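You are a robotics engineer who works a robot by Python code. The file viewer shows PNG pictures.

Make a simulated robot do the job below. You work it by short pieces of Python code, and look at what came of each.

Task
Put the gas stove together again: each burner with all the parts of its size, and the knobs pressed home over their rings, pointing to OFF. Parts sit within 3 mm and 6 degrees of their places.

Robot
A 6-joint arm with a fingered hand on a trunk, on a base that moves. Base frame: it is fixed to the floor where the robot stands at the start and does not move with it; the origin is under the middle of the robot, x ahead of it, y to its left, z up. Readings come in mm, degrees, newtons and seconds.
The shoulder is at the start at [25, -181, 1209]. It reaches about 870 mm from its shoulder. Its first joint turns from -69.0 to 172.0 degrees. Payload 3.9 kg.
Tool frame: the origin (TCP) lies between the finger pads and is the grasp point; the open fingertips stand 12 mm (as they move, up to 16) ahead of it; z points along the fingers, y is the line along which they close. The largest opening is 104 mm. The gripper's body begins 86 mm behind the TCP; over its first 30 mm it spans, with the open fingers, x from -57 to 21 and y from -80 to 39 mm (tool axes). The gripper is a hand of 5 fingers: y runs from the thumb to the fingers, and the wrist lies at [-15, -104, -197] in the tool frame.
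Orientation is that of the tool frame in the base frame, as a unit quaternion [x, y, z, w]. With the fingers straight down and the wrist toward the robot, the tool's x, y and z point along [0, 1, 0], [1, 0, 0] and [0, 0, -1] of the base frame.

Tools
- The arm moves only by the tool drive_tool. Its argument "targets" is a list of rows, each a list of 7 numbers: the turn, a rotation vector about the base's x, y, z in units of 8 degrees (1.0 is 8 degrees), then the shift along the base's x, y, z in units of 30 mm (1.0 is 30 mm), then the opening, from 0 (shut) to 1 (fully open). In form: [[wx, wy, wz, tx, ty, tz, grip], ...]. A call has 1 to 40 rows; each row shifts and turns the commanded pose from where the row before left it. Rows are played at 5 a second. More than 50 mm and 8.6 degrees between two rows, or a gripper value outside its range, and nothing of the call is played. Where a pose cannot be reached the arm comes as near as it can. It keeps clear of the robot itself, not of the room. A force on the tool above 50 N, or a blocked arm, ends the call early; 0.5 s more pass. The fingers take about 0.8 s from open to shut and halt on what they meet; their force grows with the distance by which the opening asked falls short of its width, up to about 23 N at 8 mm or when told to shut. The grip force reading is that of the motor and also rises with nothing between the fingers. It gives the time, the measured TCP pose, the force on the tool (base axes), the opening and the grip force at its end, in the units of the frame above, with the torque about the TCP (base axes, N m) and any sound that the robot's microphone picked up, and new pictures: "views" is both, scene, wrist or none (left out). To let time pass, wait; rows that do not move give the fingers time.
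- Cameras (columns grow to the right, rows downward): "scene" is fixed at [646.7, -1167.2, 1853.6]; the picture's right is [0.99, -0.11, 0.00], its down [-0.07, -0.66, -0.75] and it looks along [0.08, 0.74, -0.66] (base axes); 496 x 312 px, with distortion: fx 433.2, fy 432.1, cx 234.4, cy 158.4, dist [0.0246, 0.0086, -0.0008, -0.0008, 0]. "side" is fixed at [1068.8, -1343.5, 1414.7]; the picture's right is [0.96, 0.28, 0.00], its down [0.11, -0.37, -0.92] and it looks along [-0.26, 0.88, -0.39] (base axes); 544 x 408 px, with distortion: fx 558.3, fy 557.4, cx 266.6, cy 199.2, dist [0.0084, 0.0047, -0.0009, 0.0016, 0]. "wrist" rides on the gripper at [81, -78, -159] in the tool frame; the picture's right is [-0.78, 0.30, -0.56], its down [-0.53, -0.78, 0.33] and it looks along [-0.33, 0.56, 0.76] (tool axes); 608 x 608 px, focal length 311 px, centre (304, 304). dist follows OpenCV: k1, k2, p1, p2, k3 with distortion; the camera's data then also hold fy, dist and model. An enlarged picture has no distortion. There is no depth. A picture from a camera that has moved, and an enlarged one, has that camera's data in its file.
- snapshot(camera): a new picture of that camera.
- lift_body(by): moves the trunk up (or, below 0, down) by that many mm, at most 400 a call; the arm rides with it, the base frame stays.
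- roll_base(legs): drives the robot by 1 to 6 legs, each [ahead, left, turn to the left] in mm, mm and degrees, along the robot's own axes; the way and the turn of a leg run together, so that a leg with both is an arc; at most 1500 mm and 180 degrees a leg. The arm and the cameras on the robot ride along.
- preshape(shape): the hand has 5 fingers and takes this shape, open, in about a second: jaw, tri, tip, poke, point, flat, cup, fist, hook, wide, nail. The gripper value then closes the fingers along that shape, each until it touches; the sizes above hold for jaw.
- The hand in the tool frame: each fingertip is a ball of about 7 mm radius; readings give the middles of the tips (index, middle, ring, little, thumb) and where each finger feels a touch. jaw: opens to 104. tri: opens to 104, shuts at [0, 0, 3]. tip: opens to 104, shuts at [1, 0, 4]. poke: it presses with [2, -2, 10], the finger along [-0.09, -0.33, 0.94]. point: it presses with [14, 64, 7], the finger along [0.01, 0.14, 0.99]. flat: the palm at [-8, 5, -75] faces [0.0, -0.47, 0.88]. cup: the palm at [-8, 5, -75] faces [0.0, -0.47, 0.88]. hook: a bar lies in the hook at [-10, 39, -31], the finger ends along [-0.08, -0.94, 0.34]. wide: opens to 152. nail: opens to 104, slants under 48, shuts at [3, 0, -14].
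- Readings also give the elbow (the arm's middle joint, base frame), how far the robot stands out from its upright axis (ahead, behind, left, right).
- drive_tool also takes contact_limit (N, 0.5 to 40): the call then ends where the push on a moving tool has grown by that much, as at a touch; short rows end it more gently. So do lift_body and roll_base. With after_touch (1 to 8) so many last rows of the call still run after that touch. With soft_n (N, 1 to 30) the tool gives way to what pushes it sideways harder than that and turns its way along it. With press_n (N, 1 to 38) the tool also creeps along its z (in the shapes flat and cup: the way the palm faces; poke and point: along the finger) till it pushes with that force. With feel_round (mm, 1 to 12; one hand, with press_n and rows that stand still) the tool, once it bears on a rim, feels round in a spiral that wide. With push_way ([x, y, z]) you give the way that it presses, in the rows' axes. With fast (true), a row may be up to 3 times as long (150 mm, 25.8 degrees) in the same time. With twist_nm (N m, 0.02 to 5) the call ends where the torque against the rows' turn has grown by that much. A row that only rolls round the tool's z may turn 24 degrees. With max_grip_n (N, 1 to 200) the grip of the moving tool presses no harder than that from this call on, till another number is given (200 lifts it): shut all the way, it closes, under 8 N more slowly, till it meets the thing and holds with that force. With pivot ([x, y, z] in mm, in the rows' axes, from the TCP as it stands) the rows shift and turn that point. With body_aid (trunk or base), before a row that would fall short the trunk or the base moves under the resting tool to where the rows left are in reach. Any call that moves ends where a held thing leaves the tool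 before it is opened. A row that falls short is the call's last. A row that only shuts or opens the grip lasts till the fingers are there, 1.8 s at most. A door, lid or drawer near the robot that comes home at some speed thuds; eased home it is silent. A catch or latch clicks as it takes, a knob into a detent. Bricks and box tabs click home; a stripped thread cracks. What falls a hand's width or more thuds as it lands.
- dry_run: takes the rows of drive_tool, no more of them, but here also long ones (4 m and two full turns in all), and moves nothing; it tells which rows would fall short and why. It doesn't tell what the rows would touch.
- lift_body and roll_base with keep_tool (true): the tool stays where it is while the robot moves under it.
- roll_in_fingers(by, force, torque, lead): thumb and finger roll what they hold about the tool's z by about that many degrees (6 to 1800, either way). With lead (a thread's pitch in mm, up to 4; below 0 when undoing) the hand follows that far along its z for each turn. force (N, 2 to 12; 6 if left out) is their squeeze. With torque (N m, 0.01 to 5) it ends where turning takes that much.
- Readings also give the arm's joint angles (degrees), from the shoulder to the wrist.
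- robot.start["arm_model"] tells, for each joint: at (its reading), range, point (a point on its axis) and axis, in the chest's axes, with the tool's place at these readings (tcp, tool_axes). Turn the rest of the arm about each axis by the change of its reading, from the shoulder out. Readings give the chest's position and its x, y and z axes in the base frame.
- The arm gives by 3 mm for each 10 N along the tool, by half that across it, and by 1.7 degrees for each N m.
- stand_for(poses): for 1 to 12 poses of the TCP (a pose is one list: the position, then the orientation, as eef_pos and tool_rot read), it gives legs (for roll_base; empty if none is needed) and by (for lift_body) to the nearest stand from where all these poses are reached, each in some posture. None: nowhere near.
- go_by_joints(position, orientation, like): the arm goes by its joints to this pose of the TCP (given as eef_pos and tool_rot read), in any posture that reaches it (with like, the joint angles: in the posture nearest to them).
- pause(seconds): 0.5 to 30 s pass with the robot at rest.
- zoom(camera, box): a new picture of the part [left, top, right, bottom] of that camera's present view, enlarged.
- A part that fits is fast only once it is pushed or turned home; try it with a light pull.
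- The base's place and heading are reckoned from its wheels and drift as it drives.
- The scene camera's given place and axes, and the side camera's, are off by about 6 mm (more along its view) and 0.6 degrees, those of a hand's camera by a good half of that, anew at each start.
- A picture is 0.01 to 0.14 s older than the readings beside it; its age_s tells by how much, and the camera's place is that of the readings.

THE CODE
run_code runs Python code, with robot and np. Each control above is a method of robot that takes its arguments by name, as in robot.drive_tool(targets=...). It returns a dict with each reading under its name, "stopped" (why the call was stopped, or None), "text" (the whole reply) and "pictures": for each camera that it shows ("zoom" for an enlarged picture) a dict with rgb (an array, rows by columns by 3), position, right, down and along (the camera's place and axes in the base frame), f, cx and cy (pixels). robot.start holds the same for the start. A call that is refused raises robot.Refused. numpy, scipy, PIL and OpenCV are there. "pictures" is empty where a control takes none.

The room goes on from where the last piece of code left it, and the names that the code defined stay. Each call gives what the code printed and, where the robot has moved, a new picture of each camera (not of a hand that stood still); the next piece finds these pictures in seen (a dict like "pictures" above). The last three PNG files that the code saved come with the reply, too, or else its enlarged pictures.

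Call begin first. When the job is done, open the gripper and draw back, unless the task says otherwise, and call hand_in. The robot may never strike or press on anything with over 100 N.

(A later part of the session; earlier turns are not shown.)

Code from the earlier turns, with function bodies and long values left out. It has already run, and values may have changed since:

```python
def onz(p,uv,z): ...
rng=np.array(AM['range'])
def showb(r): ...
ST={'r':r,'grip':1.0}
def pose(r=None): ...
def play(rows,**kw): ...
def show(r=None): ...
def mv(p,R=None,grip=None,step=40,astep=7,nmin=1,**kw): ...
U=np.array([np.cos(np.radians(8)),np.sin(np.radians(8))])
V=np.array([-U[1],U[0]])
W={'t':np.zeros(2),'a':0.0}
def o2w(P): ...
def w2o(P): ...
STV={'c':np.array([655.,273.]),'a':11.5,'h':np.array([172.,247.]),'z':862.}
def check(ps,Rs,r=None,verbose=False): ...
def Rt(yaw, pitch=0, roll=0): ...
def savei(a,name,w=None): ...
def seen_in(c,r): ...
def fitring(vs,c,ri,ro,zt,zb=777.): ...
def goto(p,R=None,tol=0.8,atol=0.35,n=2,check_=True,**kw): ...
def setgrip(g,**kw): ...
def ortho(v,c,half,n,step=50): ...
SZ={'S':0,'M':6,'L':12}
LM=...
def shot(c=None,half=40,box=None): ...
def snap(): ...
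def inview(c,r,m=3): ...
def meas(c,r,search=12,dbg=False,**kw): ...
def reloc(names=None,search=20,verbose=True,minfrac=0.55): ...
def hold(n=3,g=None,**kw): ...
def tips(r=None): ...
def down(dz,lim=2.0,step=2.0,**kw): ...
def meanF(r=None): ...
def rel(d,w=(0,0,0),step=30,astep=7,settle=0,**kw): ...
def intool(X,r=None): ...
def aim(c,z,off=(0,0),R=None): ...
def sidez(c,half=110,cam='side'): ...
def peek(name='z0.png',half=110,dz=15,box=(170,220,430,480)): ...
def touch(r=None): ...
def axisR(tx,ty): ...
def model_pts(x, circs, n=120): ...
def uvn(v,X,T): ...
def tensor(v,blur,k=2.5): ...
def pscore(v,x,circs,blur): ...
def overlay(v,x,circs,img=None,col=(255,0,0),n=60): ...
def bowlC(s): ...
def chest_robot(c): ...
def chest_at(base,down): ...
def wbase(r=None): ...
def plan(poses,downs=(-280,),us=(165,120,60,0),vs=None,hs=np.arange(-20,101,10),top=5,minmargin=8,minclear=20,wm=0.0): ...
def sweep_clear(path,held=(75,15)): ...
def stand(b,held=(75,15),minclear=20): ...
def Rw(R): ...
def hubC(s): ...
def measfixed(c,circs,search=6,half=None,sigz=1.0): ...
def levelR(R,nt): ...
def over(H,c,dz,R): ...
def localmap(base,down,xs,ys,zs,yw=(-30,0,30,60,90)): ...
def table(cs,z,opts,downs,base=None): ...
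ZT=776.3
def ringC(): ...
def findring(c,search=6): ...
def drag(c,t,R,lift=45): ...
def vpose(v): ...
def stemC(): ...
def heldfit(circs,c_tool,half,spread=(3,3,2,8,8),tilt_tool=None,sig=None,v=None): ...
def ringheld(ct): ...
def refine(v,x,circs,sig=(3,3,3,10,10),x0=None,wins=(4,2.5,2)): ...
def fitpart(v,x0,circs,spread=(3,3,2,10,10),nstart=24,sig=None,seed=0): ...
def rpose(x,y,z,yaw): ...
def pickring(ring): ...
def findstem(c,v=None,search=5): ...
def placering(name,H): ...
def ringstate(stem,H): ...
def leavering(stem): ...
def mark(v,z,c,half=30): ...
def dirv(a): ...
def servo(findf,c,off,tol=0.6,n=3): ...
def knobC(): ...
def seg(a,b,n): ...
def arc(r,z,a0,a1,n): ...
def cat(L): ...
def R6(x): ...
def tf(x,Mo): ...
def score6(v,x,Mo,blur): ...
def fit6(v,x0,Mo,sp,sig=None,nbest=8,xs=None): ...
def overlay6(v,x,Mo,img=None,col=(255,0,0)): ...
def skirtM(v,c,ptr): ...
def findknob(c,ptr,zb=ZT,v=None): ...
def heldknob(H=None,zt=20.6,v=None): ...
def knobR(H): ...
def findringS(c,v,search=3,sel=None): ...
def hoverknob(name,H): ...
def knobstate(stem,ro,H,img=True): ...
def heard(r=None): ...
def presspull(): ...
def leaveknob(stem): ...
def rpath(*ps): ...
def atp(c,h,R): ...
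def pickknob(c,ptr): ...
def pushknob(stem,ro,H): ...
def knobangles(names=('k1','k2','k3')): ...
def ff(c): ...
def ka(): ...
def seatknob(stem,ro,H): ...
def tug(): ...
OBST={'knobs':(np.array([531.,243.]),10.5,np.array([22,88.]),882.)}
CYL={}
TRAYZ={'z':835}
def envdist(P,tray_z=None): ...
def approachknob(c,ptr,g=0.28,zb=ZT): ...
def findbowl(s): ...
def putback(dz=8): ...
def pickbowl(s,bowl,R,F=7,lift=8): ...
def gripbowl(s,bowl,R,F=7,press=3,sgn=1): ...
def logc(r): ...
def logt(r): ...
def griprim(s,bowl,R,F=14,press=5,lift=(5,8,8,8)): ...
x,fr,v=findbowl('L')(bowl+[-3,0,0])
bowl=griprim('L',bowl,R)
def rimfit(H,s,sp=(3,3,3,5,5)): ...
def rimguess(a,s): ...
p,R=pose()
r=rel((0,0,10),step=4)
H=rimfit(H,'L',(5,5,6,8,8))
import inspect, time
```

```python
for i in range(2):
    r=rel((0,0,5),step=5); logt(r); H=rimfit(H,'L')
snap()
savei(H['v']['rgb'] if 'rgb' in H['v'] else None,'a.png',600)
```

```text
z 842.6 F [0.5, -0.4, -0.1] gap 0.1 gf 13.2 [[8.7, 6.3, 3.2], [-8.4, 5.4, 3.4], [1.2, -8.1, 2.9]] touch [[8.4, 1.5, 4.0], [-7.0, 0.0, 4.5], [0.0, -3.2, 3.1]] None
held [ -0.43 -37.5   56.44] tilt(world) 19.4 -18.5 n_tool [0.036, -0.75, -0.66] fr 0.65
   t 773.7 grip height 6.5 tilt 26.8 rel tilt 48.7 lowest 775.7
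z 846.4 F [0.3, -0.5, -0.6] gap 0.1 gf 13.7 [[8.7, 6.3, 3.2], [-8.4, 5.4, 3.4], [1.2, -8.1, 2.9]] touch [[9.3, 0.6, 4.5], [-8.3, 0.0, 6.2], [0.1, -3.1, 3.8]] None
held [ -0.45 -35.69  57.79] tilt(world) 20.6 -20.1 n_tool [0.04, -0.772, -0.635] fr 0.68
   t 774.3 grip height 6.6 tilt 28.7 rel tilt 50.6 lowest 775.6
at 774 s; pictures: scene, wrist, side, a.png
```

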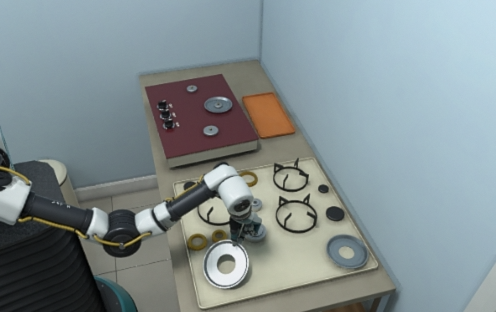

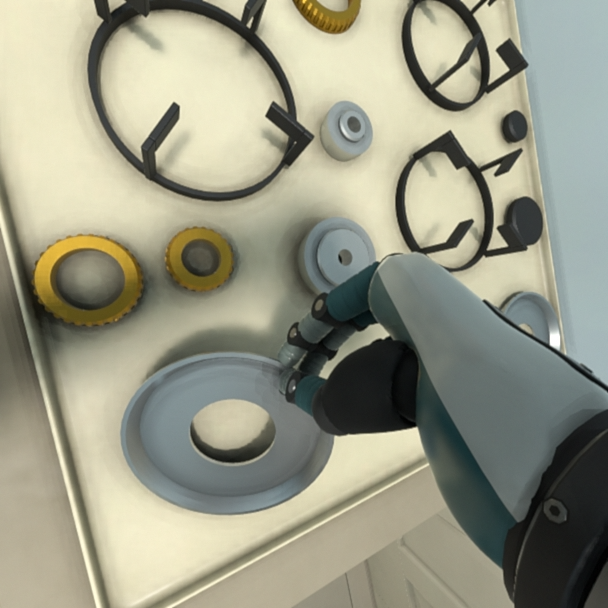

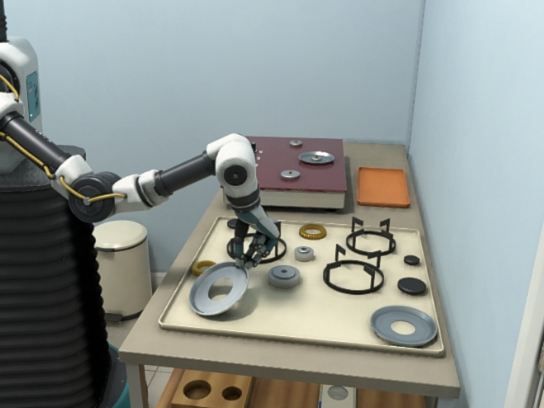

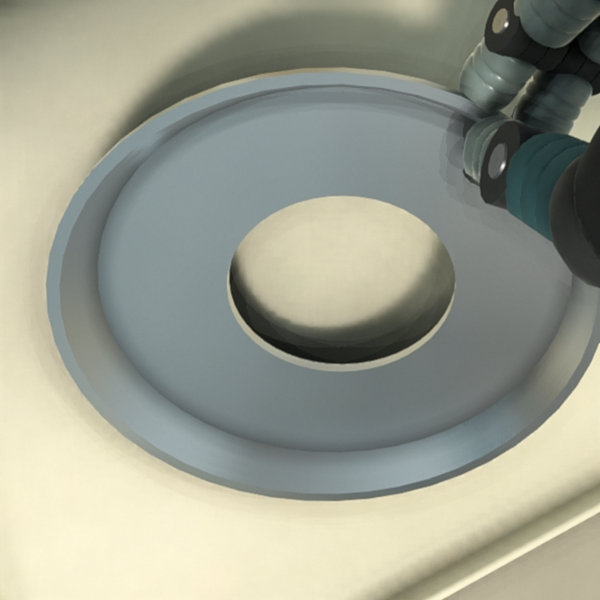

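```python
r=hold(2,max_grip_n=19); logt(r)
for i in range(3):
    r=rel((0,0,6),step=6); logt(r); H=rimfit(H,'L')
savei(H['v']['rgb'],'a.png',600)
```

```text
z 846.9 F [0.6, -0.1, -0.2] gap 0.1 gf 19.4 [[8.6, 6.1, 4.0], [-9.6, 0.1, 2.3], [1.0, 0.7, 0.1]] touch [] None
z 851.6 F [-0.2, 0.7, 0.2] gap 0.1 gf 18.5 [[9.0, 5.1, 4.0], [-10.9, -1.2, 1.3], [-0.5, 2.3, -0.5]] touch [] None
held [ -0.27 -37.72  65.61] tilt(world) 13.7 -14.3 n_tool [0.042, -0.663, -0.747] fr 0.14
   t 775.6 grip height 21.0 tilt 19.8 rel tilt 41.7 lowest 783.5
z 858.5 F [0.1, -0.2, 0.6] gap 0.1 gf 18.9 [[9.8, 3.4, 2.6], [-10.9, -1.2, 1.3], [-0.3, 3.4, 0.4]] touch [] None
held [  2.86 -40.88  71.34] tilt(world) 11.4 -9.5 n_tool [0.003, -0.598, -0.801] fr 0.17
   t 776.5 grip height 29.5 tilt 14.9 rel tilt 36.7 lowest 792.1
z 864.9 F [0.2, 0.7, 0.5] gap 0.1 gf 19.9 [[9.8, 3.4, 2.6], [-10.9, -1.2, 1.3], [0.7, 3.7, 0.5]] touch [] None
held [  4.97 -37.3   76.64] tilt(world) 11.2 -5.8 n_tool [-0.044, -0.563, -0.826] fr 0.19
   t 777.2 grip height 39.2 tilt 12.6 rel tilt 34.4 lowest 794.3
at 777 s; pictures: scene, wrist, side, a.png
```

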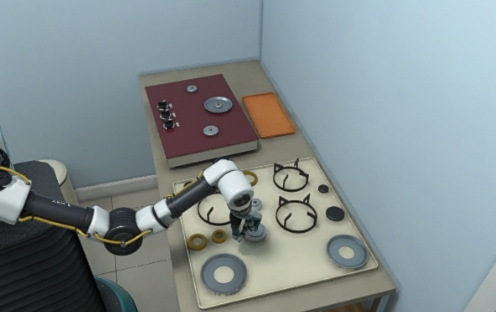

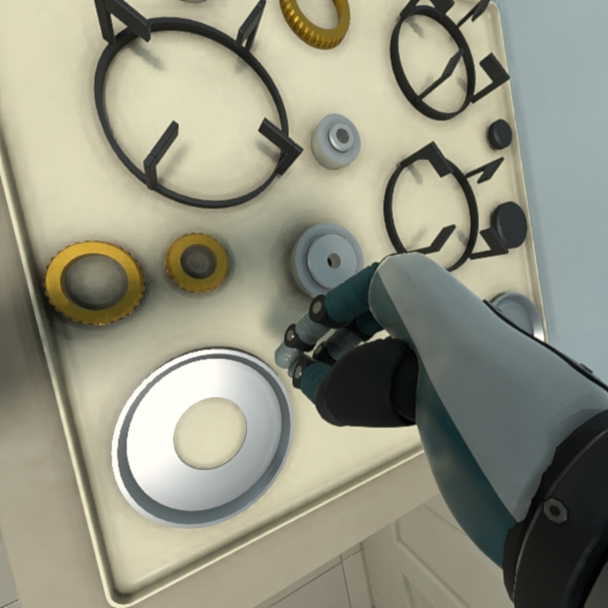

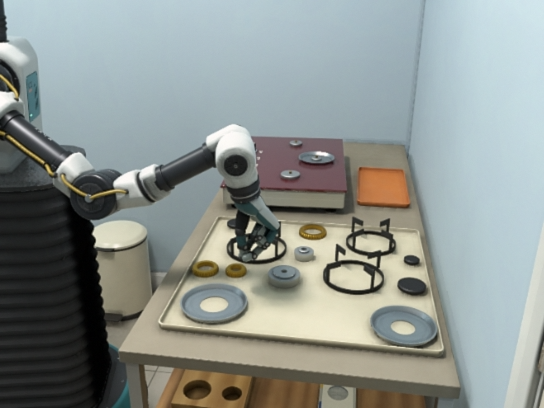

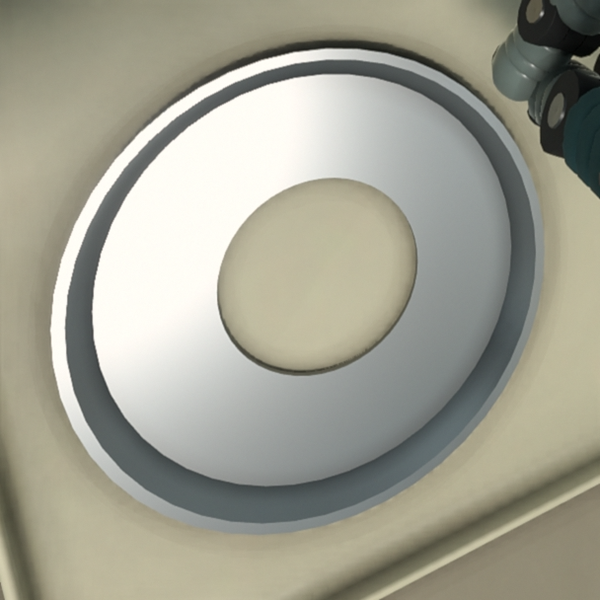

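```python
print(heard())
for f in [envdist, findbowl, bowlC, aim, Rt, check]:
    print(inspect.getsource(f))
print(OBST, CYL, STV, TRAYZ)
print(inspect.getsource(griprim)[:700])
```

```text
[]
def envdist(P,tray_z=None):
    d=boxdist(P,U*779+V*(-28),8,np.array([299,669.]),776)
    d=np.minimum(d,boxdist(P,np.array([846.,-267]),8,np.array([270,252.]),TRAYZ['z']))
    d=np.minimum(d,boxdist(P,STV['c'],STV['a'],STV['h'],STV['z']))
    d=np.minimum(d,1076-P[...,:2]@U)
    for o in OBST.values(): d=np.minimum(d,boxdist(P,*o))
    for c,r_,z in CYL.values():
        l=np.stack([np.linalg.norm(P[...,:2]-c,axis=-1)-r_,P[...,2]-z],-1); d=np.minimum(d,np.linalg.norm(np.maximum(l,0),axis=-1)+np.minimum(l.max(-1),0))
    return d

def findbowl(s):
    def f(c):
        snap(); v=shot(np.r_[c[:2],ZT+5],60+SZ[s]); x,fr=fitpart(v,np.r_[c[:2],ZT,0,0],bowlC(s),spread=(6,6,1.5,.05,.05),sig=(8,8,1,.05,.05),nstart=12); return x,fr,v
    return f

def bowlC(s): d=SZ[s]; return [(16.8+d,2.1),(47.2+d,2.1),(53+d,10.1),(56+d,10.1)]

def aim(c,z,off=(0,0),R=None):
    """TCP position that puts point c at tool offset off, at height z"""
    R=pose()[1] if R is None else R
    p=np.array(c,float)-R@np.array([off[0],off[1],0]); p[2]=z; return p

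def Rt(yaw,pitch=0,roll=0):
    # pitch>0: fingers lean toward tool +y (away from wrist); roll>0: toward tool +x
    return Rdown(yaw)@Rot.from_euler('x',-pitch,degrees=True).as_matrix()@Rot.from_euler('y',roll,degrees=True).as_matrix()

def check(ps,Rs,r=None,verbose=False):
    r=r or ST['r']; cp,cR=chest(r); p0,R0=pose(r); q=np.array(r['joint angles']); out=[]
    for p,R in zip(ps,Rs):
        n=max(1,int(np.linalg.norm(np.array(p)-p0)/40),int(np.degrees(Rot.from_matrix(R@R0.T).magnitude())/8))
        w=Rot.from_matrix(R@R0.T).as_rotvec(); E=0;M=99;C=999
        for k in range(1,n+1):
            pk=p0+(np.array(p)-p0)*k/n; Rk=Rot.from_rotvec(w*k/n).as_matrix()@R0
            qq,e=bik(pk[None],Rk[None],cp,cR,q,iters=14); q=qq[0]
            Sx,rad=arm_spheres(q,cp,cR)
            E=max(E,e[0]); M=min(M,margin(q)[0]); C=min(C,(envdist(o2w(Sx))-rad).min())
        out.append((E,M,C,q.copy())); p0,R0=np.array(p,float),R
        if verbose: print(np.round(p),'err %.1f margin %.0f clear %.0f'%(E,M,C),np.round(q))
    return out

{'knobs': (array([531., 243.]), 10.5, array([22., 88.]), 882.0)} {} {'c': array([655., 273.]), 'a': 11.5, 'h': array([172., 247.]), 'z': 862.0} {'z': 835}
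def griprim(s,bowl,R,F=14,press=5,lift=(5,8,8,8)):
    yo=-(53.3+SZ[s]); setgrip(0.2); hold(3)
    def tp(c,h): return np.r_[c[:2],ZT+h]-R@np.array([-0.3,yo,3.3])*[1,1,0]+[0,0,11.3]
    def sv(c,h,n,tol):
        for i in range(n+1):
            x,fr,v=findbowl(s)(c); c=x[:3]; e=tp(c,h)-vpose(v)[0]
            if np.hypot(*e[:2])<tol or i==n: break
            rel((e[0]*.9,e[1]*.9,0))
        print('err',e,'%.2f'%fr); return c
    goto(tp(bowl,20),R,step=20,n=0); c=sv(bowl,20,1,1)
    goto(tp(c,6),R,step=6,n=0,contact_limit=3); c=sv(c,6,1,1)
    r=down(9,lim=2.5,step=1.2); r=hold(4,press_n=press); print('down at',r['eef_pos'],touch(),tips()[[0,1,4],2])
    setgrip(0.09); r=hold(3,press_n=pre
at 777 s; pictures: none, as the robot has not moved
```

```python
v=snap()
a=shot(box=[0,400,208,608]); savei(a['rgb'],'a.png',700)
b=robot.zoom(camera='side',box=[110,260,270,380])['pictures']['zoom']; savei(b['rgb'],'b.png',900)
```

```text
at 777 s; pictures: a.png, b.png
```

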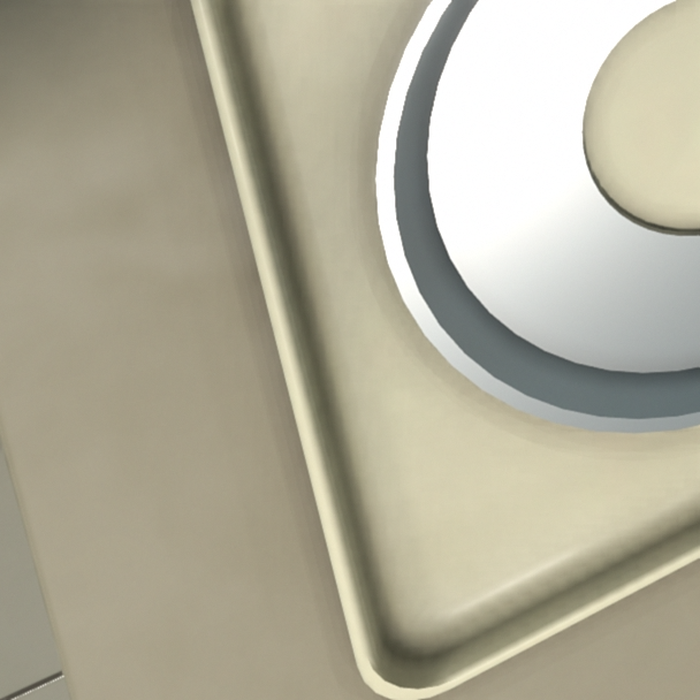

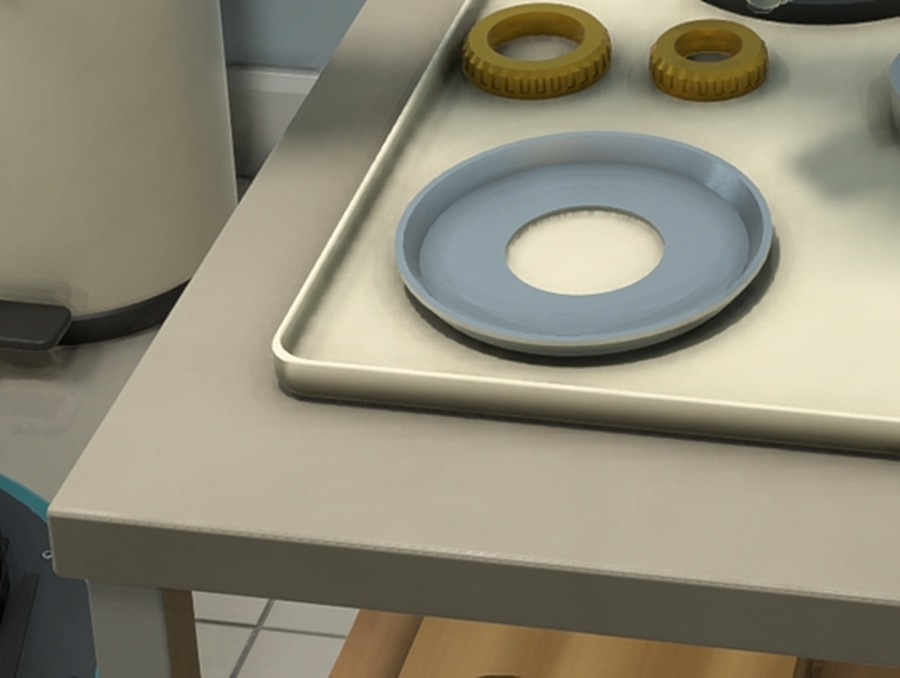

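```python
reloc(['bodyL','crownS','bodyS','capL','capS','crownL'],search=12)
k=a['rgb'].shape[0]/700
def uv(P): P=o2w(np.atleast_2d(P)); return np.c_[P[:,:2]@U,P[:,:2]@V,P[:,2]]
print('front rim',uv(onz(a,np.array([[198,0],[290,350],[355,620]])*k,789)))
print('right rim',uv(onz(a,np.array([[470,675],[700,555]])*k,789)))
print('table edge',uv(onz(a,np.array([[0,430],[65,680]])*k,773)))
kb=b['rgb'].shape[1]/900
print('side rim top',uv(onz(b,np.array([[280,345],[470,10],[500,372]])*kb,789)),'side rim foot',uv(onz(b,np.array([[500,410]])*kb,773)))
c=onz(v,np.array([[210,433.]]),ZT+2); x,fr,vv=findbowl('L')(c); x,fr,vv=findbowl('L')(x[:3]); print(x,fr,uv(x[:3]),o2w(x[:3])); bowlL=x[:3]
o=meas(w2o((620,-323,ZT+11)),27,15,res=0.25); print('crownM',o2w(o['c']),o['r'],o['frac'])
print(LM); print(wbase(),W,ST['r']['joint angles'])
savei(np.zeros((4,4,3),np.uint8),'n.png',4)
```

```text
reloc ['bodyL', 'crownS', 'bodyS', 'capL', 'capS'] t [-10.91  -0.88] a 2.93 res [0.14 0.11 0.08 0.05 0.28]
front rim [[ 527.28 -488.    789.  ]
 [ 527.1  -560.29  789.  ]
 [ 526.04 -617.8   789.  ]]
right rim [[ 542.15 -640.32  789.  ]
 [ 589.23 -641.11  789.  ]]
table edge [[ 476.14 -560.86  773.  ]
 [ 475.22 -612.85  773.  ]]
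side rim top [[ 560.22 -605.54  789.  ]
 [ 550.3  -373.59  789.  ]
 [ 637.64 -605.33  789.  ]] side rim foot [[ 636.6  -604.54  773.  ]]
[ 670.82 -492.3   776.43   -0.      0.  ] 0.7333333333333333 [[ 613.74 -549.04  776.43]] [ 684.18 -458.28  776.43]
crownM [ 615.25 -333.68  787.3 ] 27.046986281143553 0.9444444444444444
{'bodyM': (690.1, -82.2, 800.3, 7.0), 'bodyL': (796.7, -324.5, 800.3, 7.0), 'bodyS': (815.4, -211.65, 800.3, 7.0), 'bowlM': (1058.2, -429.6, 779.2, 22.8), 'capL': (1066.7, -281.8, 788.3, 29.85), 'capS': (1060.4, -166.8, 788.3, 17.85), 'crownL': (809.5, -80.4, 788.1, 25.8), 'crownS': (684.3, -321.3, 788.1, 13.8), 'hubL': (698.7, 120.0, 858.3, 27.9), 'bowlL': (688.0, -444.6, 779.2, 28.75), 'hubS': (742.8, 282.3, 858.3, 15.95), 'hubM': (643.1, 421.4, 858.3, 21.95), 'r3': (519.1, 307.8, 852.8, 21.3), 'r2': (531, 243, 852.8, 21.3), 'r1': (543, 178.3, 852.8, 21.3)}
[  63.56 -264.72   21.23] {'t': array([-10.91,  -0.88]), 'a': np.float64(2.9272667328098354)} [52.4, 18.6, 0.0, 69.9, 23.9, -106.1, -35.4]
at 777 s; pictures: none, as the robot has not moved
```

```python
LM.pop('bowlL',None); LM['crownM']=(615.25,-333.7,788.1,19.8)
def P3(u,v,z): return np.r_[U*u+V*v,z]
print(tips(),rng)
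TRAYZ['z']=792
for yaw in (8,25,40):
    print('yaw',yaw)
    poses=[(P3(555,-549,787),Rt(yaw,7)),(P3(495,-549,805),Rt(yaw,7)),(P3(495,-549,800),Rt(yaw,35)),(P3(495,-549,797),Rt(yaw,62)),(P3(495,-549,950),Rt(yaw,55))]
    plan(poses,downs=(-280,-200,-100),us=(120,60,0,-60),top=4,hs=np.arange(-40,101,10))
TRAYZ['z']=835
```

```text
[[ 712.36 -427.25  861.24]
 [ 725.85 -443.41  864.12]
 [ 751.39 -434.37  925.75]
 [ 761.11 -442.11  931.22]
 [ 720.04 -432.26  863.05]] [[ -66.  170.]
 [ -23.  147.]
 [   0.    0.]
 [   2.  144.]
 [-164.  164.]
 [-115.  115.]
 [-172.  172.]]
yaw 8
[  24. -602.   50. -280.] margin 22 clear 105 sing 73 [ -7.  -1.   0. 122. -72. -44.  62.]
[  31. -651.   60. -280.] margin 22 clear 105 sing 94 [ -7.   5.   0. 122. -74. -56.  67.]
[  38. -701.   70. -280.] margin 21 clear 105 sing 85 [ -7.  12.   0. 121. -72. -69.  71.]
[  38. -701.   60. -280.] margin 19 clear 105 sing 92 [  1.  -4.   0. 115. -80. -52.  65.]
yaw 25
[  28. -197.  -10. -280.] margin 24 clear 97 sing 63 [ 13.  25.   0. 115.  71. -36. -35.]
[  38. -701.   60. -280.] margin 22 clear 97 sing 66 [ -8.   8.   0. 122. -62. -43.  62.]
[ -32. -205.  -10. -280.] margin 22 clear 97 sing 60 [ 23.  17.   0. 104.  69. -41. -41.]
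[ -32. -205.    0. -280.] margin 22 clear 97 sing 50 [ 11.  35.   0. 110.  70. -24. -29.]
yaw 40
[  28. -197.  -10. -280.] margin 28 clear 76 sing 75 [ 20.  33.   0. 103. 101. -47. -55.]
[ -18. -304.    0. -280.] margin 26 clear 76 sing 69 [ 16.  26.   0. 112.  80. -39. -42.]
[  35. -247.  -10. -280.] margin 21 clear 76 sing 78 [ 17.  25.   0. 111.  89. -48. -48.]
[ -32. -205.    0. -280.] margin 29 clear 76 sing 65 [ 19.  43.   0.  97. 111. -38. -60.]
at 777 s; pictures: none, as the robot has not moved
```

```python
TRAYZ['z']=792
hubL=np.array(LM['hubL'][:3])
def edge(c,yaw,r,z): return np.r_[c[:2]-r*np.array([np.cos(np.radians(yaw)),np.sin(np.radians(yaw))]),z]
for y1,y2 in ((18,45),(25,45),(25,60),(18,30)):
    print('yaw',y1,y2)
    poses=[(P3(555,-575,787),Rt(33,7)),(P3(495,-570,805),Rt(33,7)),(P3(495,-560,800),Rt(y1,35)),(P3(495,-560,797),Rt(y1,62)),(P3(495,-560,900),Rt(y1,62)),(P3(520,-450,960),Rt(y1,55)),(P3(560,-250,980),Rt((y1+y2)/2,50)),
      (edge(hubL,y2,30,980),Rt(y2,50)),(edge(hubL,y2,55,890),Rt(y2,40)),(edge(hubL,y2,62,858),Rt(y2,20))]
    plan(poses,downs=(-280,-200),us=(120,80,40,0),vs=np.arange(-450,-50,30),top=3,hs=np.arange(-40,61,5))
TRAYZ['z']=835
```

```text
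yaw 18 45
no stand; reachable 0
yaw 25 45
no stand; reachable 0
yaw 25 60
no stand; reachable 0
yaw 18 30
no stand; reachable 0
at 777 s; pictures: none, as the robot has not moved
```

```python
TRAYZ['z']=792
for y1 in (18,25):
    poses=[(P3(555,-575,830),Rt(33,7)),(P3(555,-575,787),Rt(33,7)),(P3(495,-570,805),Rt(33,7)),(P3(495,-560,800),Rt(y1,35)),(P3(495,-560,797),Rt(y1,64)),(P3(495,-560,900),Rt(y1,62)),(P3(495,-540,990),Rt(y1,55))]
    plan(poses,downs=(-280,),us=(80,40,0),vs=np.arange(-450,-50,25),top=4,hs=np.arange(-40,61,5))
TRAYZ['z']=835
for y2 in (25,45,65):
    print('place',y2)
    poses=[(edge(hubL,y2,30,990),Rt(y2,55)),(edge(hubL,y2,55,890),Rt(y2,40)),(edge(hubL,y2,62,858),Rt(y2,20))]
    plan(poses,downs=(-280,),us=(160,120,80,40,0),top=4,hs=np.arange(-40,101,10))
```

```text
[  93.  -88.  -25. -280.] margin 26 clear 99 sing 65 [ 21.  22.   0. 114.  74. -46. -35.]
[  97. -113.  -25. -280.] margin 23 clear 99 sing 63 [ 19.  18.   0. 118.  69. -48. -33.]
[  90.  -63.  -20. -280.] margin 28 clear 99 sing 60 [ 17.  37.   0. 113.  84. -35. -35.]
[ 100. -137.  -25. -280.] margin 21 clear 99 sing 62 [ 17.  13.   0. 121.  63. -51. -32.]
[  97. -113.  -25. -280.] margin 23 clear 96 sing 74 [ 22.  22.   0. 113.  82. -51. -40.]
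[  57. -118.  -20. -280.] margin 27 clear 96 sing 69 [ 23.  25.   0. 110.  81. -47. -39.]
[  60. -143.  -20. -280.] margin 24 clear 96 sing 68 [ 21.  21.   0. 114.  75. -48. -36.]
[  93.  -88.  -25. -280.] margin 26 clear 96 sing 68 [ 24.  26.   0. 108.  87. -50. -43.]
place 25
[  73. -235.   60. -280.] margin 24 clear 53 sing 77 [ 21.   2.   0. 101. -29. -69.  34.]
[  41. -290.   60. -280.] margin 24 clear 53 sing 71 [ 31.   2.   0.  85. -30. -64.  36.]
[  34. -240.   60. -280.] margin 29 clear 53 sing 76 [ 25.   8.   0.  95. -24. -67.  35.]
[  66. -185.   60. -280.] margin 31 clear 53 sing 81 [ 15.  10.   0. 109. -23. -72.  35.]
place 45
[  36. -255.   50. -280.] margin 26 clear 59 sing 83 [ 31.   3.   0.  91.  -2. -61.   5.]
[  69. -200.   50. -280.] margin 29 clear 59 sing 102 [ 20.   6.   0. 107.   1. -65.   7.]
[  29. -206.   50. -280.] margin 33 clear 59 sing 93 [ 25.  10.   0.  99.   5. -62.   7.]
[ 108. -195.   50. -280.] margin 23 clear 59 sing 111 [ 16.   1.   0. 113.  -4. -68.   5.]
place 65
[  38. -267.   40. -280.] margin 23 clear 77 sing 84 [ 42.   0.   0.  78.  24. -63. -25.]
[  77. -261.   50. -280.] margin 34 clear 77 sing 89 [ 28.  11.   0.  97.  25. -65. -13.]
[  70. -212.   40. -280.] margin 27 clear 77 sing 92 [ 31.   4.   0.  95.  26. -69. -22.]
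[  38. -267.   50. -280.] margin 37 clear 77 sing 78 [ 34.  14.   0.  88.  29. -62. -16.]
at 777 s; pictures: none, as the robot has not moved
```

```python
setgrip(0.2); rel((0,0,70))
p,R=pose(); r=goto(w2o(P3(540,-480,940)),Rw(Rt(60,0)),n=0); showb(r)
r=stand((60,-143,-20)); show()
bw=np.array([684.18,-458.28,ZT])
R=Rw(Rt(45,12)); print(check([w2o(edge(bw,45,64.6,880))],[R],verbose=True)[0][:3])
```

```text
J [54.2, 21.2, 0.0, 80.6, 29.9, -115.4, -30.9] elbow [421.1, -463.9, 995.0] trunk [-279.0, 178.0] base [60.8, -267.3, 18.3] out [635.0, 303.0, 284.0, 433.0] chest [53.8, -272.2, 1174.2] [[0.9452, 0.3149, -0.0862], [-0.3158, 0.9488, 0.003], [0.0827, 0.0244, 0.9963]]
stand [  53.3 -142.2  -19.5] u 33 sweep 62 62 None gap 18.3 gf 0.1
t 783.4 pos [439.2, -694.2, 935.7] yaw 10.4 tilt 18.9 F [0.2, -0.2, 0.1] M [0.04, 0.0, 0.0] gap 18.3 gf 0.1 stop None []
[ 623. -536.  880.] err 0.0 margin 4 clear 139 [ 58.   6.   0.  59.  48. -90. -59.]
(np.float64(3.843876606843814e-13), np.float64(3.60521671233559), np.float64(138.58093762701083))
at 783 s; pictures: scene, wrist, side
```

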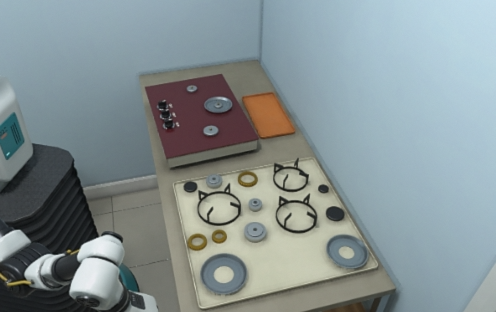

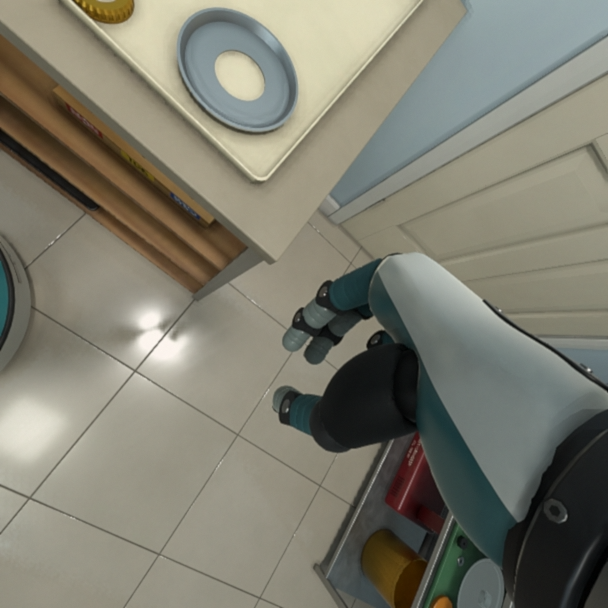

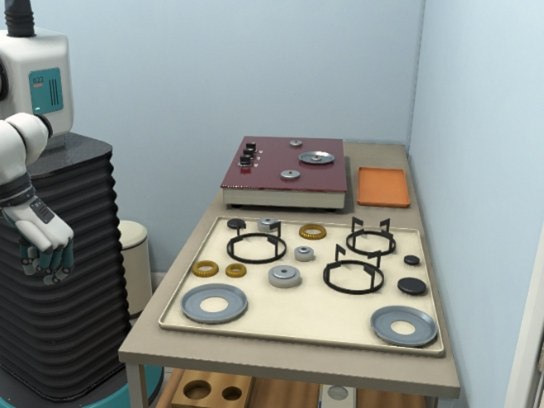

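```python
r=goto(w2o(edge(bw,45,64.6,880)),R,n=1); show()
reloc(['bodyL','crownS','crownM','bodyS','bowlM','capL'],search=22)
R=Rw(Rt(45,12)); r=goto(w2o(edge(bw,45,64.6,815)),R,n=1); show()
x,fr,v=findbowl('L')(w2o(bw)); print(x,fr,o2w(x[:3])); savei(v['rgb'],'a.png',600); print(tips())
```

```text
t 785.8 pos [624.7, -532.7, 880.9] yaw 42.3 tilt 12.1 F [-0.2, -0.7, 0.8] M [-0.02, 0.05, 0.01] gap 18.3 gf 0.0 stop None ["joints allow a turn about the tool's z of: [160.0, -20.0]"]
reloc ['bodyL', 'crownS', 'crownM', 'bodyS'] t [-9.11  0.74] a 2.55 res [0.13 0.13 0.28 0.13]
t 787.3 pos [625.2, -533.2, 813.8] yaw 42.2 tilt 12.1 F [-0.2, 0.6, 0.3] M [-0.04, 0.02, -0.01] gap 18.3 gf 0.2 stop None ["joints allow a turn about the tool's z of: [150.0, -10.0]"]
[ 673.21 -488.31  776.16   -0.01    0.01] 0.5770833333333333 [ 685.16 -457.13  776.16]
[[ 632.32 -515.    813.79]
 [ 643.51 -527.94  813.68]
 [ 628.81 -564.2   865.8 ]
 [ 633.96 -573.19  872.77]
 [ 612.29 -544.75  806.8 ]]
at 787 s; pictures: scene, wrist, side, a.png
```

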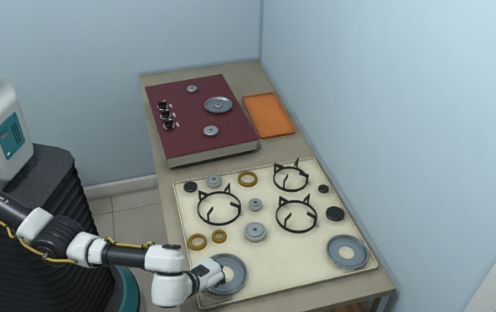

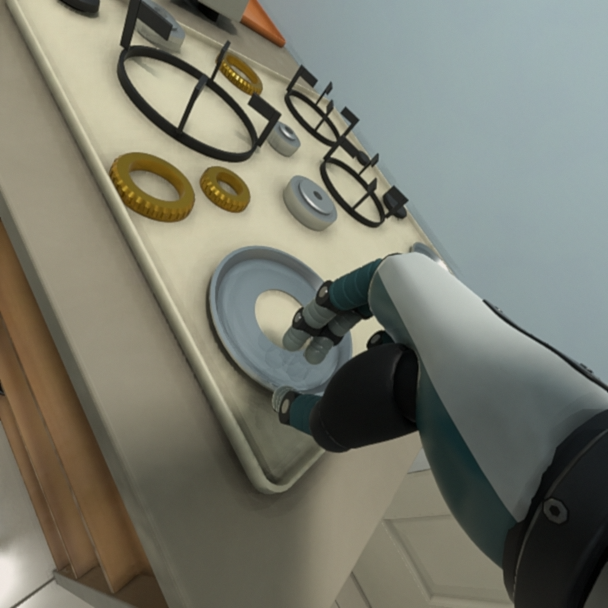

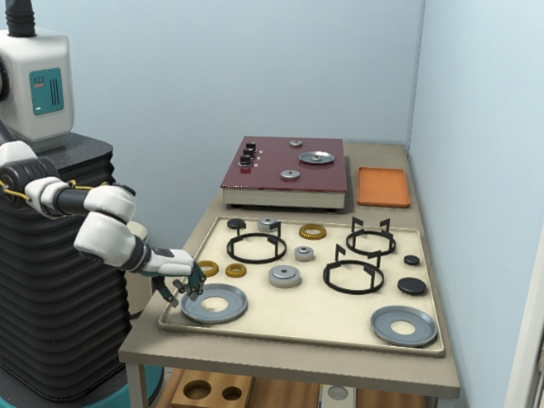

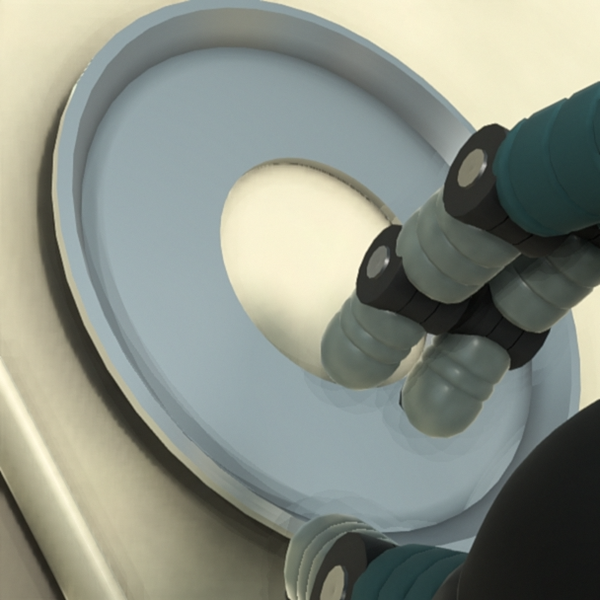

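```python
def griprim2(s,bowl,R,F=10,press=4,lift=(5,7,7,7)):
    yo=52.6+SZ[s]; setgrip(0.2); hold(2)
    yh=R[:,1].copy(); yh[2]=0; yh/=np.linalg.norm(yh)
    def tp(c,h): return np.r_[c[:2],ZT+h]-yh*yo-R@np.array([-0.3,0,3.3])*[1,1,0]+[0,0,13]
    def sv(c,h,n,tol):
        for i in range(n+1):
            x,fr,v=findbowl(s)(c); c=x[:3]; e=tp(c,h)-vpose(v)[0]
            if np.hypot(*e[:2])<tol or i==n: break
            rel((e[0]*.9,e[1]*.9,0))
        print('err',e,'%.2f'%fr); return c
    goto(tp(bowl,20),R,step=20,n=0); c=sv(bowl,20,1,1)
    goto(tp(c,6),R,step=6,n=0,contact_limit=3); c=sv(c,6,1,1)
    r=down(9,lim=2.5,step=1.2); r=hold(3,press_n=press); print('down at',r['eef_pos'],touch(),tips()[[0,1,4],2])
    setgrip(0.1); r=hold(3,press_n=press); logt(r)
    if tips()[[0,1],2].min()>787: raise RuntimeError('tips too high')
    rows=[[0,0,0,0,0,-0.2/30,0.0]]*3+[[0,0,0,0,0,dz/30,0.0] for dz in lift]
    r=play(rows,max_grip_n=F); logt(r); return c
c=griprim2('L',x[:3],R)
def bowlfit(s,x0,sp=(4,4,4,5,5)):
    snap(); v=shot(np.array(x0[:3])+[0,0,5],62+SZ[s]); x,fr=fitpart(v,x0,bowlC(s),spread=sp,sig=(10,10,10,15,15))
    p,R=vpose(v); n=axisR(*x[3:])[:,2]; nt=R.T@n; ct=(x[:3]-p)@R; tl=np.degrees(np.arccos(n[2]))
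    T=(tips()[[0,1,4]]-pose()[0])@pose()[1]-ct; h=T@nt; rr=np.linalg.norm(T-np.outer(h,nt),axis=1)
    print('t',ST['r']['time_s'],'uvz',uv(x[:3])[0],'tilt %.1f'%tl,'rel %.1f'%np.degrees(np.arccos(-nt[2])),'low %.1f'%(x[2]-(49+SZ[s])*np.sin(np.radians(tl))),'fr %.2f'%fr,'tips r',np.round(rr-SZ[s],1),'h',np.round(h,1))
    return dict(x=x,ct=ct,nt=nt,v=v,fr=fr,n=n)
def tiltx(n): return np.degrees([-np.arcsin(n[1]),np.arcsin(n[0])])
yh=R[:,1]*[1,1,0]; yh/=np.linalg.norm(yh); al=np.radians(11)
B=bowlfit('L',np.r_[c[:2],ZT+12,tiltx(yh*np.sin(al)+[0,0,np.cos(al)])]); savei(B['v']['rgb'],'a.png',600)
```

```text
err [-0.24 -0.84  1.29] 0.56
err [ 0.73 -0.57  3.6 ] 0.53
down at [624.5, -532.0, 791.9] [None, None, None, None, [3.8, -21.1, 11.8]] [791.76 791.71 785.01]
z 788.6 F [0.8, 0.8, 3.0] gap 11.2 gf 0.1 [[9.3, 12.4, 4.2], [-8.1, 11.6, 3.0], [0.0, -12.2, 3.2]] touch [[3.6, -14.9, 12.2]] stopped in row 3: the held thing left the tool; the commanded pose is now the measured one
Traceback (most recent call last):
  File "code115", line 19, in <module>
    c=griprim2('L',x[:3],R)
  File "code115", line 16, in griprim2
    if tips()[[0,1],2].min()>787: raise RuntimeError('tips too high')
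                                  ^^^^^^^^^^^^^^^^^^^^^^^^^^^^^^^^^^^
RuntimeError: tips too high
at 795 s; pictures: scene, wrist, side, 1576_zoom.png, 1579_zoom.png
```

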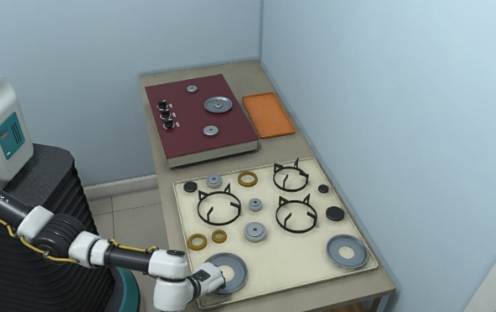

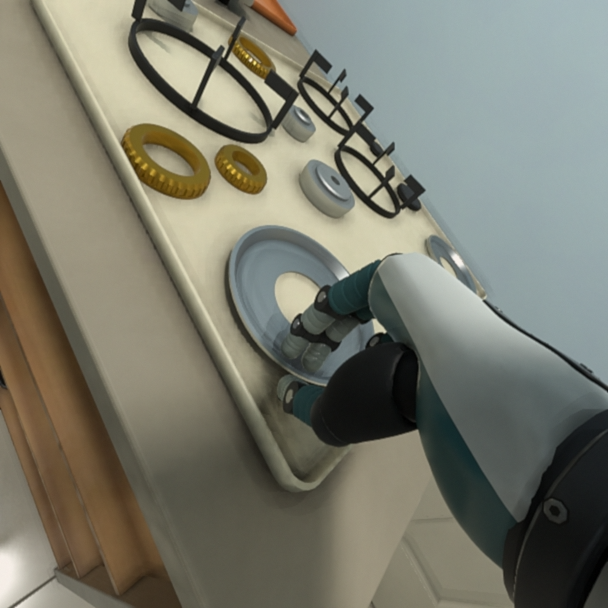

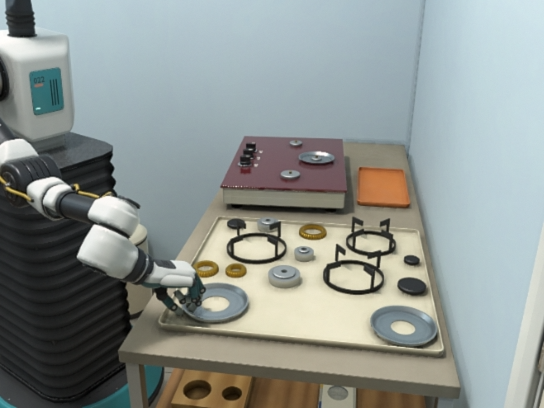

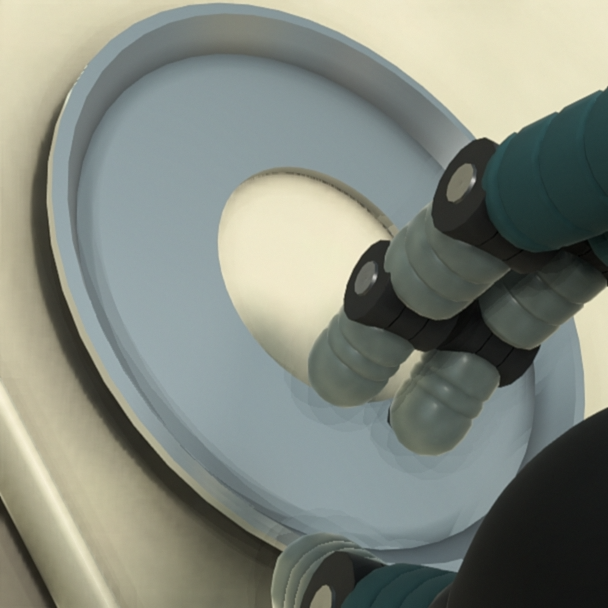

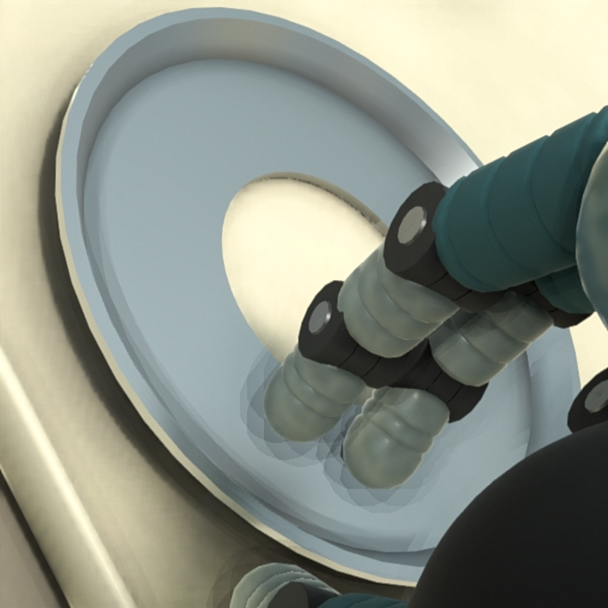

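```python
def tiltx(n): return np.degrees([-np.arcsin(n[1]),np.arcsin(n[0])])
def bowlfit(s,x0,sp=(4,4,4,5,5)):
    snap(); v=shot(np.array(x0[:3])+[0,0,5],62+SZ[s]); x,fr=fitpart(v,x0,bowlC(s),spread=sp,sig=(10,10,10,15,15))
    p,R=vpose(v); n=axisR(*x[3:])[:,2]; nt=R.T@n; ct=(x[:3]-p)@R; tl=np.degrees(np.arccos(n[2]))
    T=(tips()[[0,1,4]]-pose()[0])@pose()[1]-ct; h=T@nt; rr=np.linalg.norm(T-np.outer(h,nt),axis=1)
    print('t',ST['r']['time_s'],'uvz',uv(x[:3])[0],'tilt %.1f'%tl,'rel %.1f'%np.degrees(np.arccos(-nt[2])),'low %.1f'%(x[2]-(49+SZ[s])*np.sin(np.radians(tl))),'fr %.2f'%fr,'tips r',np.round(rr-SZ[s],1),'h',np.round(h,1))
    return dict(x=x,ct=ct,nt=nt,v=v,fr=fr,n=n)
p,R0=pose(); R=Rw(Rt(45,6)); r=mv(p+[0,0,0.3],R); r=hold(4,press_n=3.5); logt(r); print(tips()[[0,1,4],2])
B=bowlfit('L',np.r_[x[:2],ZT,0,0],sp=(3,3,1,1,1)); savei(B['v']['rgb'],'a.png',600)
```

```text
z 787.6 F [-0.7, -0.8, 2.8] gap 12.2 gf 0.1 [[9.3, 12.4, 4.2], [-8.1, 11.6, 3.0], [0.0, -13.1, 2.5]] touch [[12.7, 11.4, 11.3], [3.8, -15.9, 12.4]] None
[784.65 785.85 783.77]
t 796.8 uvz [ 616.49 -546.4   776.14] tilt 0.1 rel 6.0 low 776.0 fr 0.55 tips r [43.5 44.  68.1] h [6.7 7.9 5.8]
at 797 s; pictures: scene, wrist, side, a.png
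```

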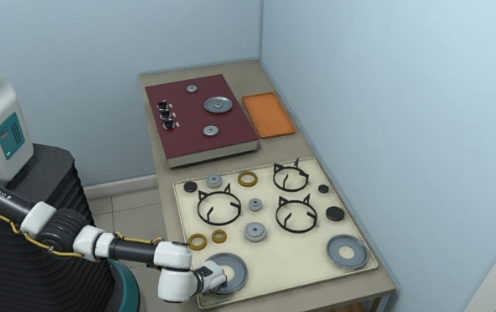

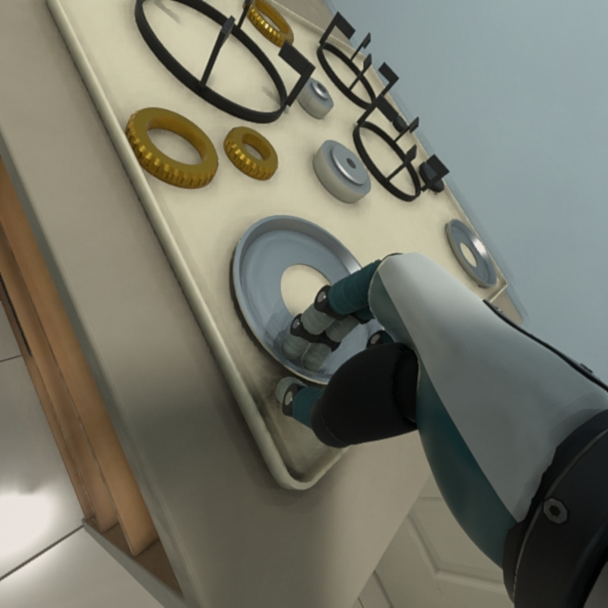

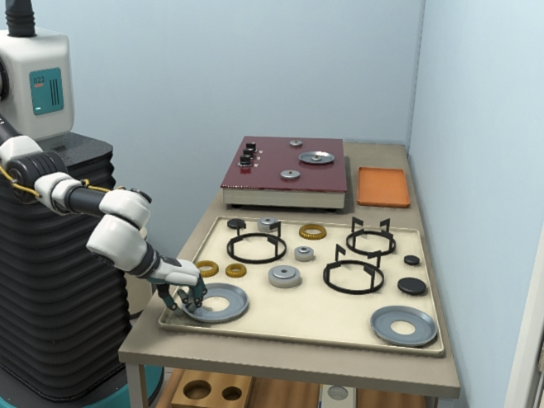

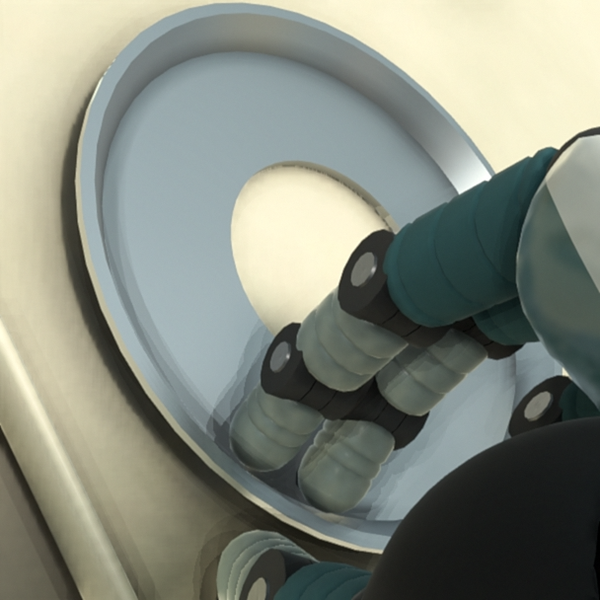

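```python
rows=[[0,0,0,0,0,0.15/30,0.0]]*3+[[0,0,0,0,0,dz/30,0.0] for dz in (5,7,7,7)]
r=play(rows,max_grip_n=10); logt(r)
yh=R[:,1]*[1,1,0]; yh/=np.linalg.norm(yh); al=np.radians(11)
B=bowlfit('L',np.r_[B['x'][:2]-3*yh[:2],ZT+12,tiltx(yh*np.sin(al)+[0,0,np.cos(al)])]); savei(B['v']['rgb'],'a.png',600)
```

```text
z 811.3 F [-0.7, 0.4, -0.5] gap 0.0 gf 10.0 [[8.6, 4.7, 3.5], [-8.0, 5.8, 4.4], [0.9, -7.0, 2.3]] touch [[9.7, 0.5, 6.2], [-7.5, 1.3, 5.3], [1.7, -2.0, 4.5]] None
t 799.2 uvz [ 610.92 -549.69  785.96] tilt 10.0 rel 15.8 low 775.4 fr 0.52 tips r [49.1 47.6 60. ] h [9.6 9.  7.6]
at 799 s; pictures: scene, wrist, side, a.png
```

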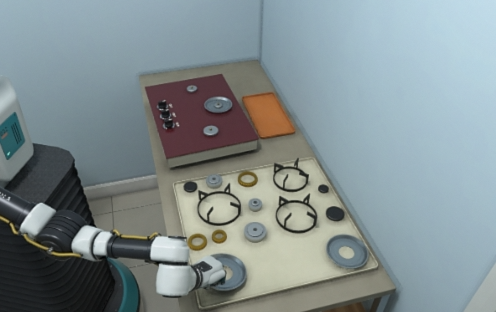

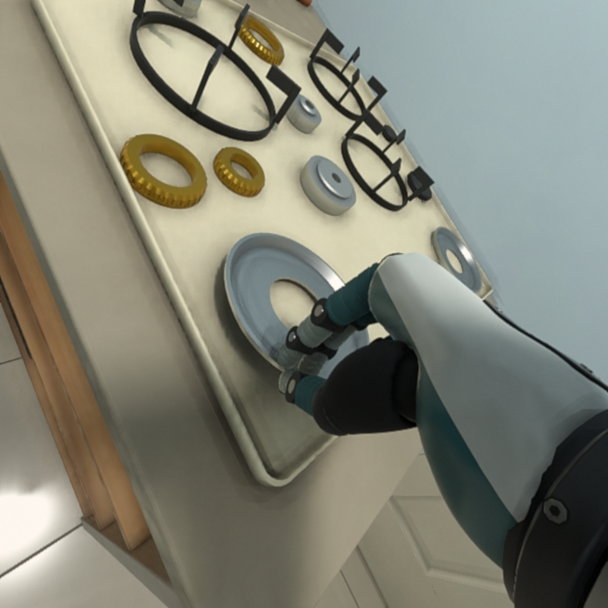

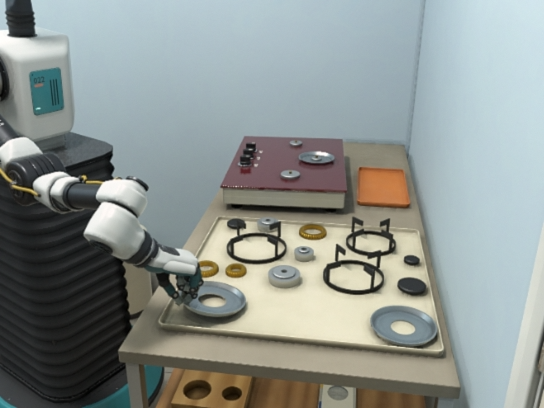

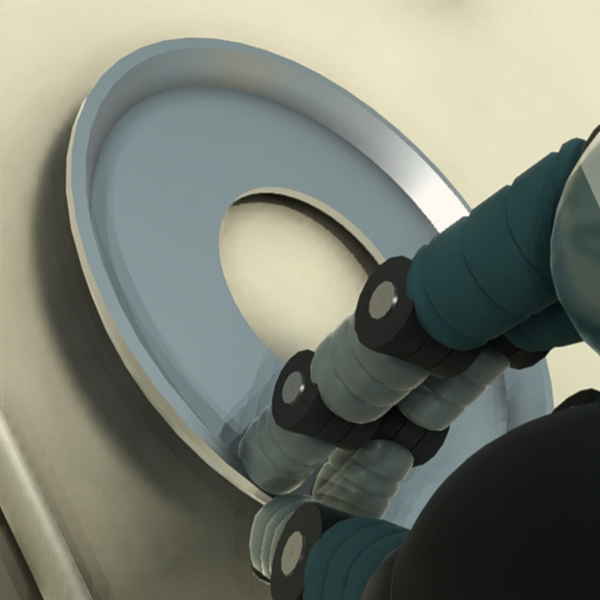

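```python
r=rel((0,0,6),step=6)
R=Rw(Rt(20,6)); r=mv(w2o(P3(487.5,-560,818)),R,step=14,astep=5); logt(r)
yh=R[:,1]*[1,1,0]; yh/=np.linalg.norm(yh); al=np.radians(13)
B=bowlfit('L',np.r_[w2o(P3(551,-546,0))[:2],ZT+14,tiltx(yh*np.sin(al)+[0,0,np.cos(al)])]); savei(B['v']['rgb'],'a.png',600)
```

```text
z 819.1 F [-0.2, 0.5, 0.0] gap 0.0 gf 9.6 [[8.6, 4.7, 3.5], [-9.4, 5.9, 4.1], [-0.1, -6.5, 3.2]] touch [[11.2, 1.1, 5.0], [-8.5, 1.0, 4.9], [0.6, -1.2, 4.6]] None
t 801.6 uvz [ 547.91 -546.2   790.75] tilt 13.4 rel 19.3 low 776.7 fr 0.52 tips r [49.3 48.  59.3] h [10.  10.   6.7]
at 802 s; pictures: scene, wrist, side, a.png
```

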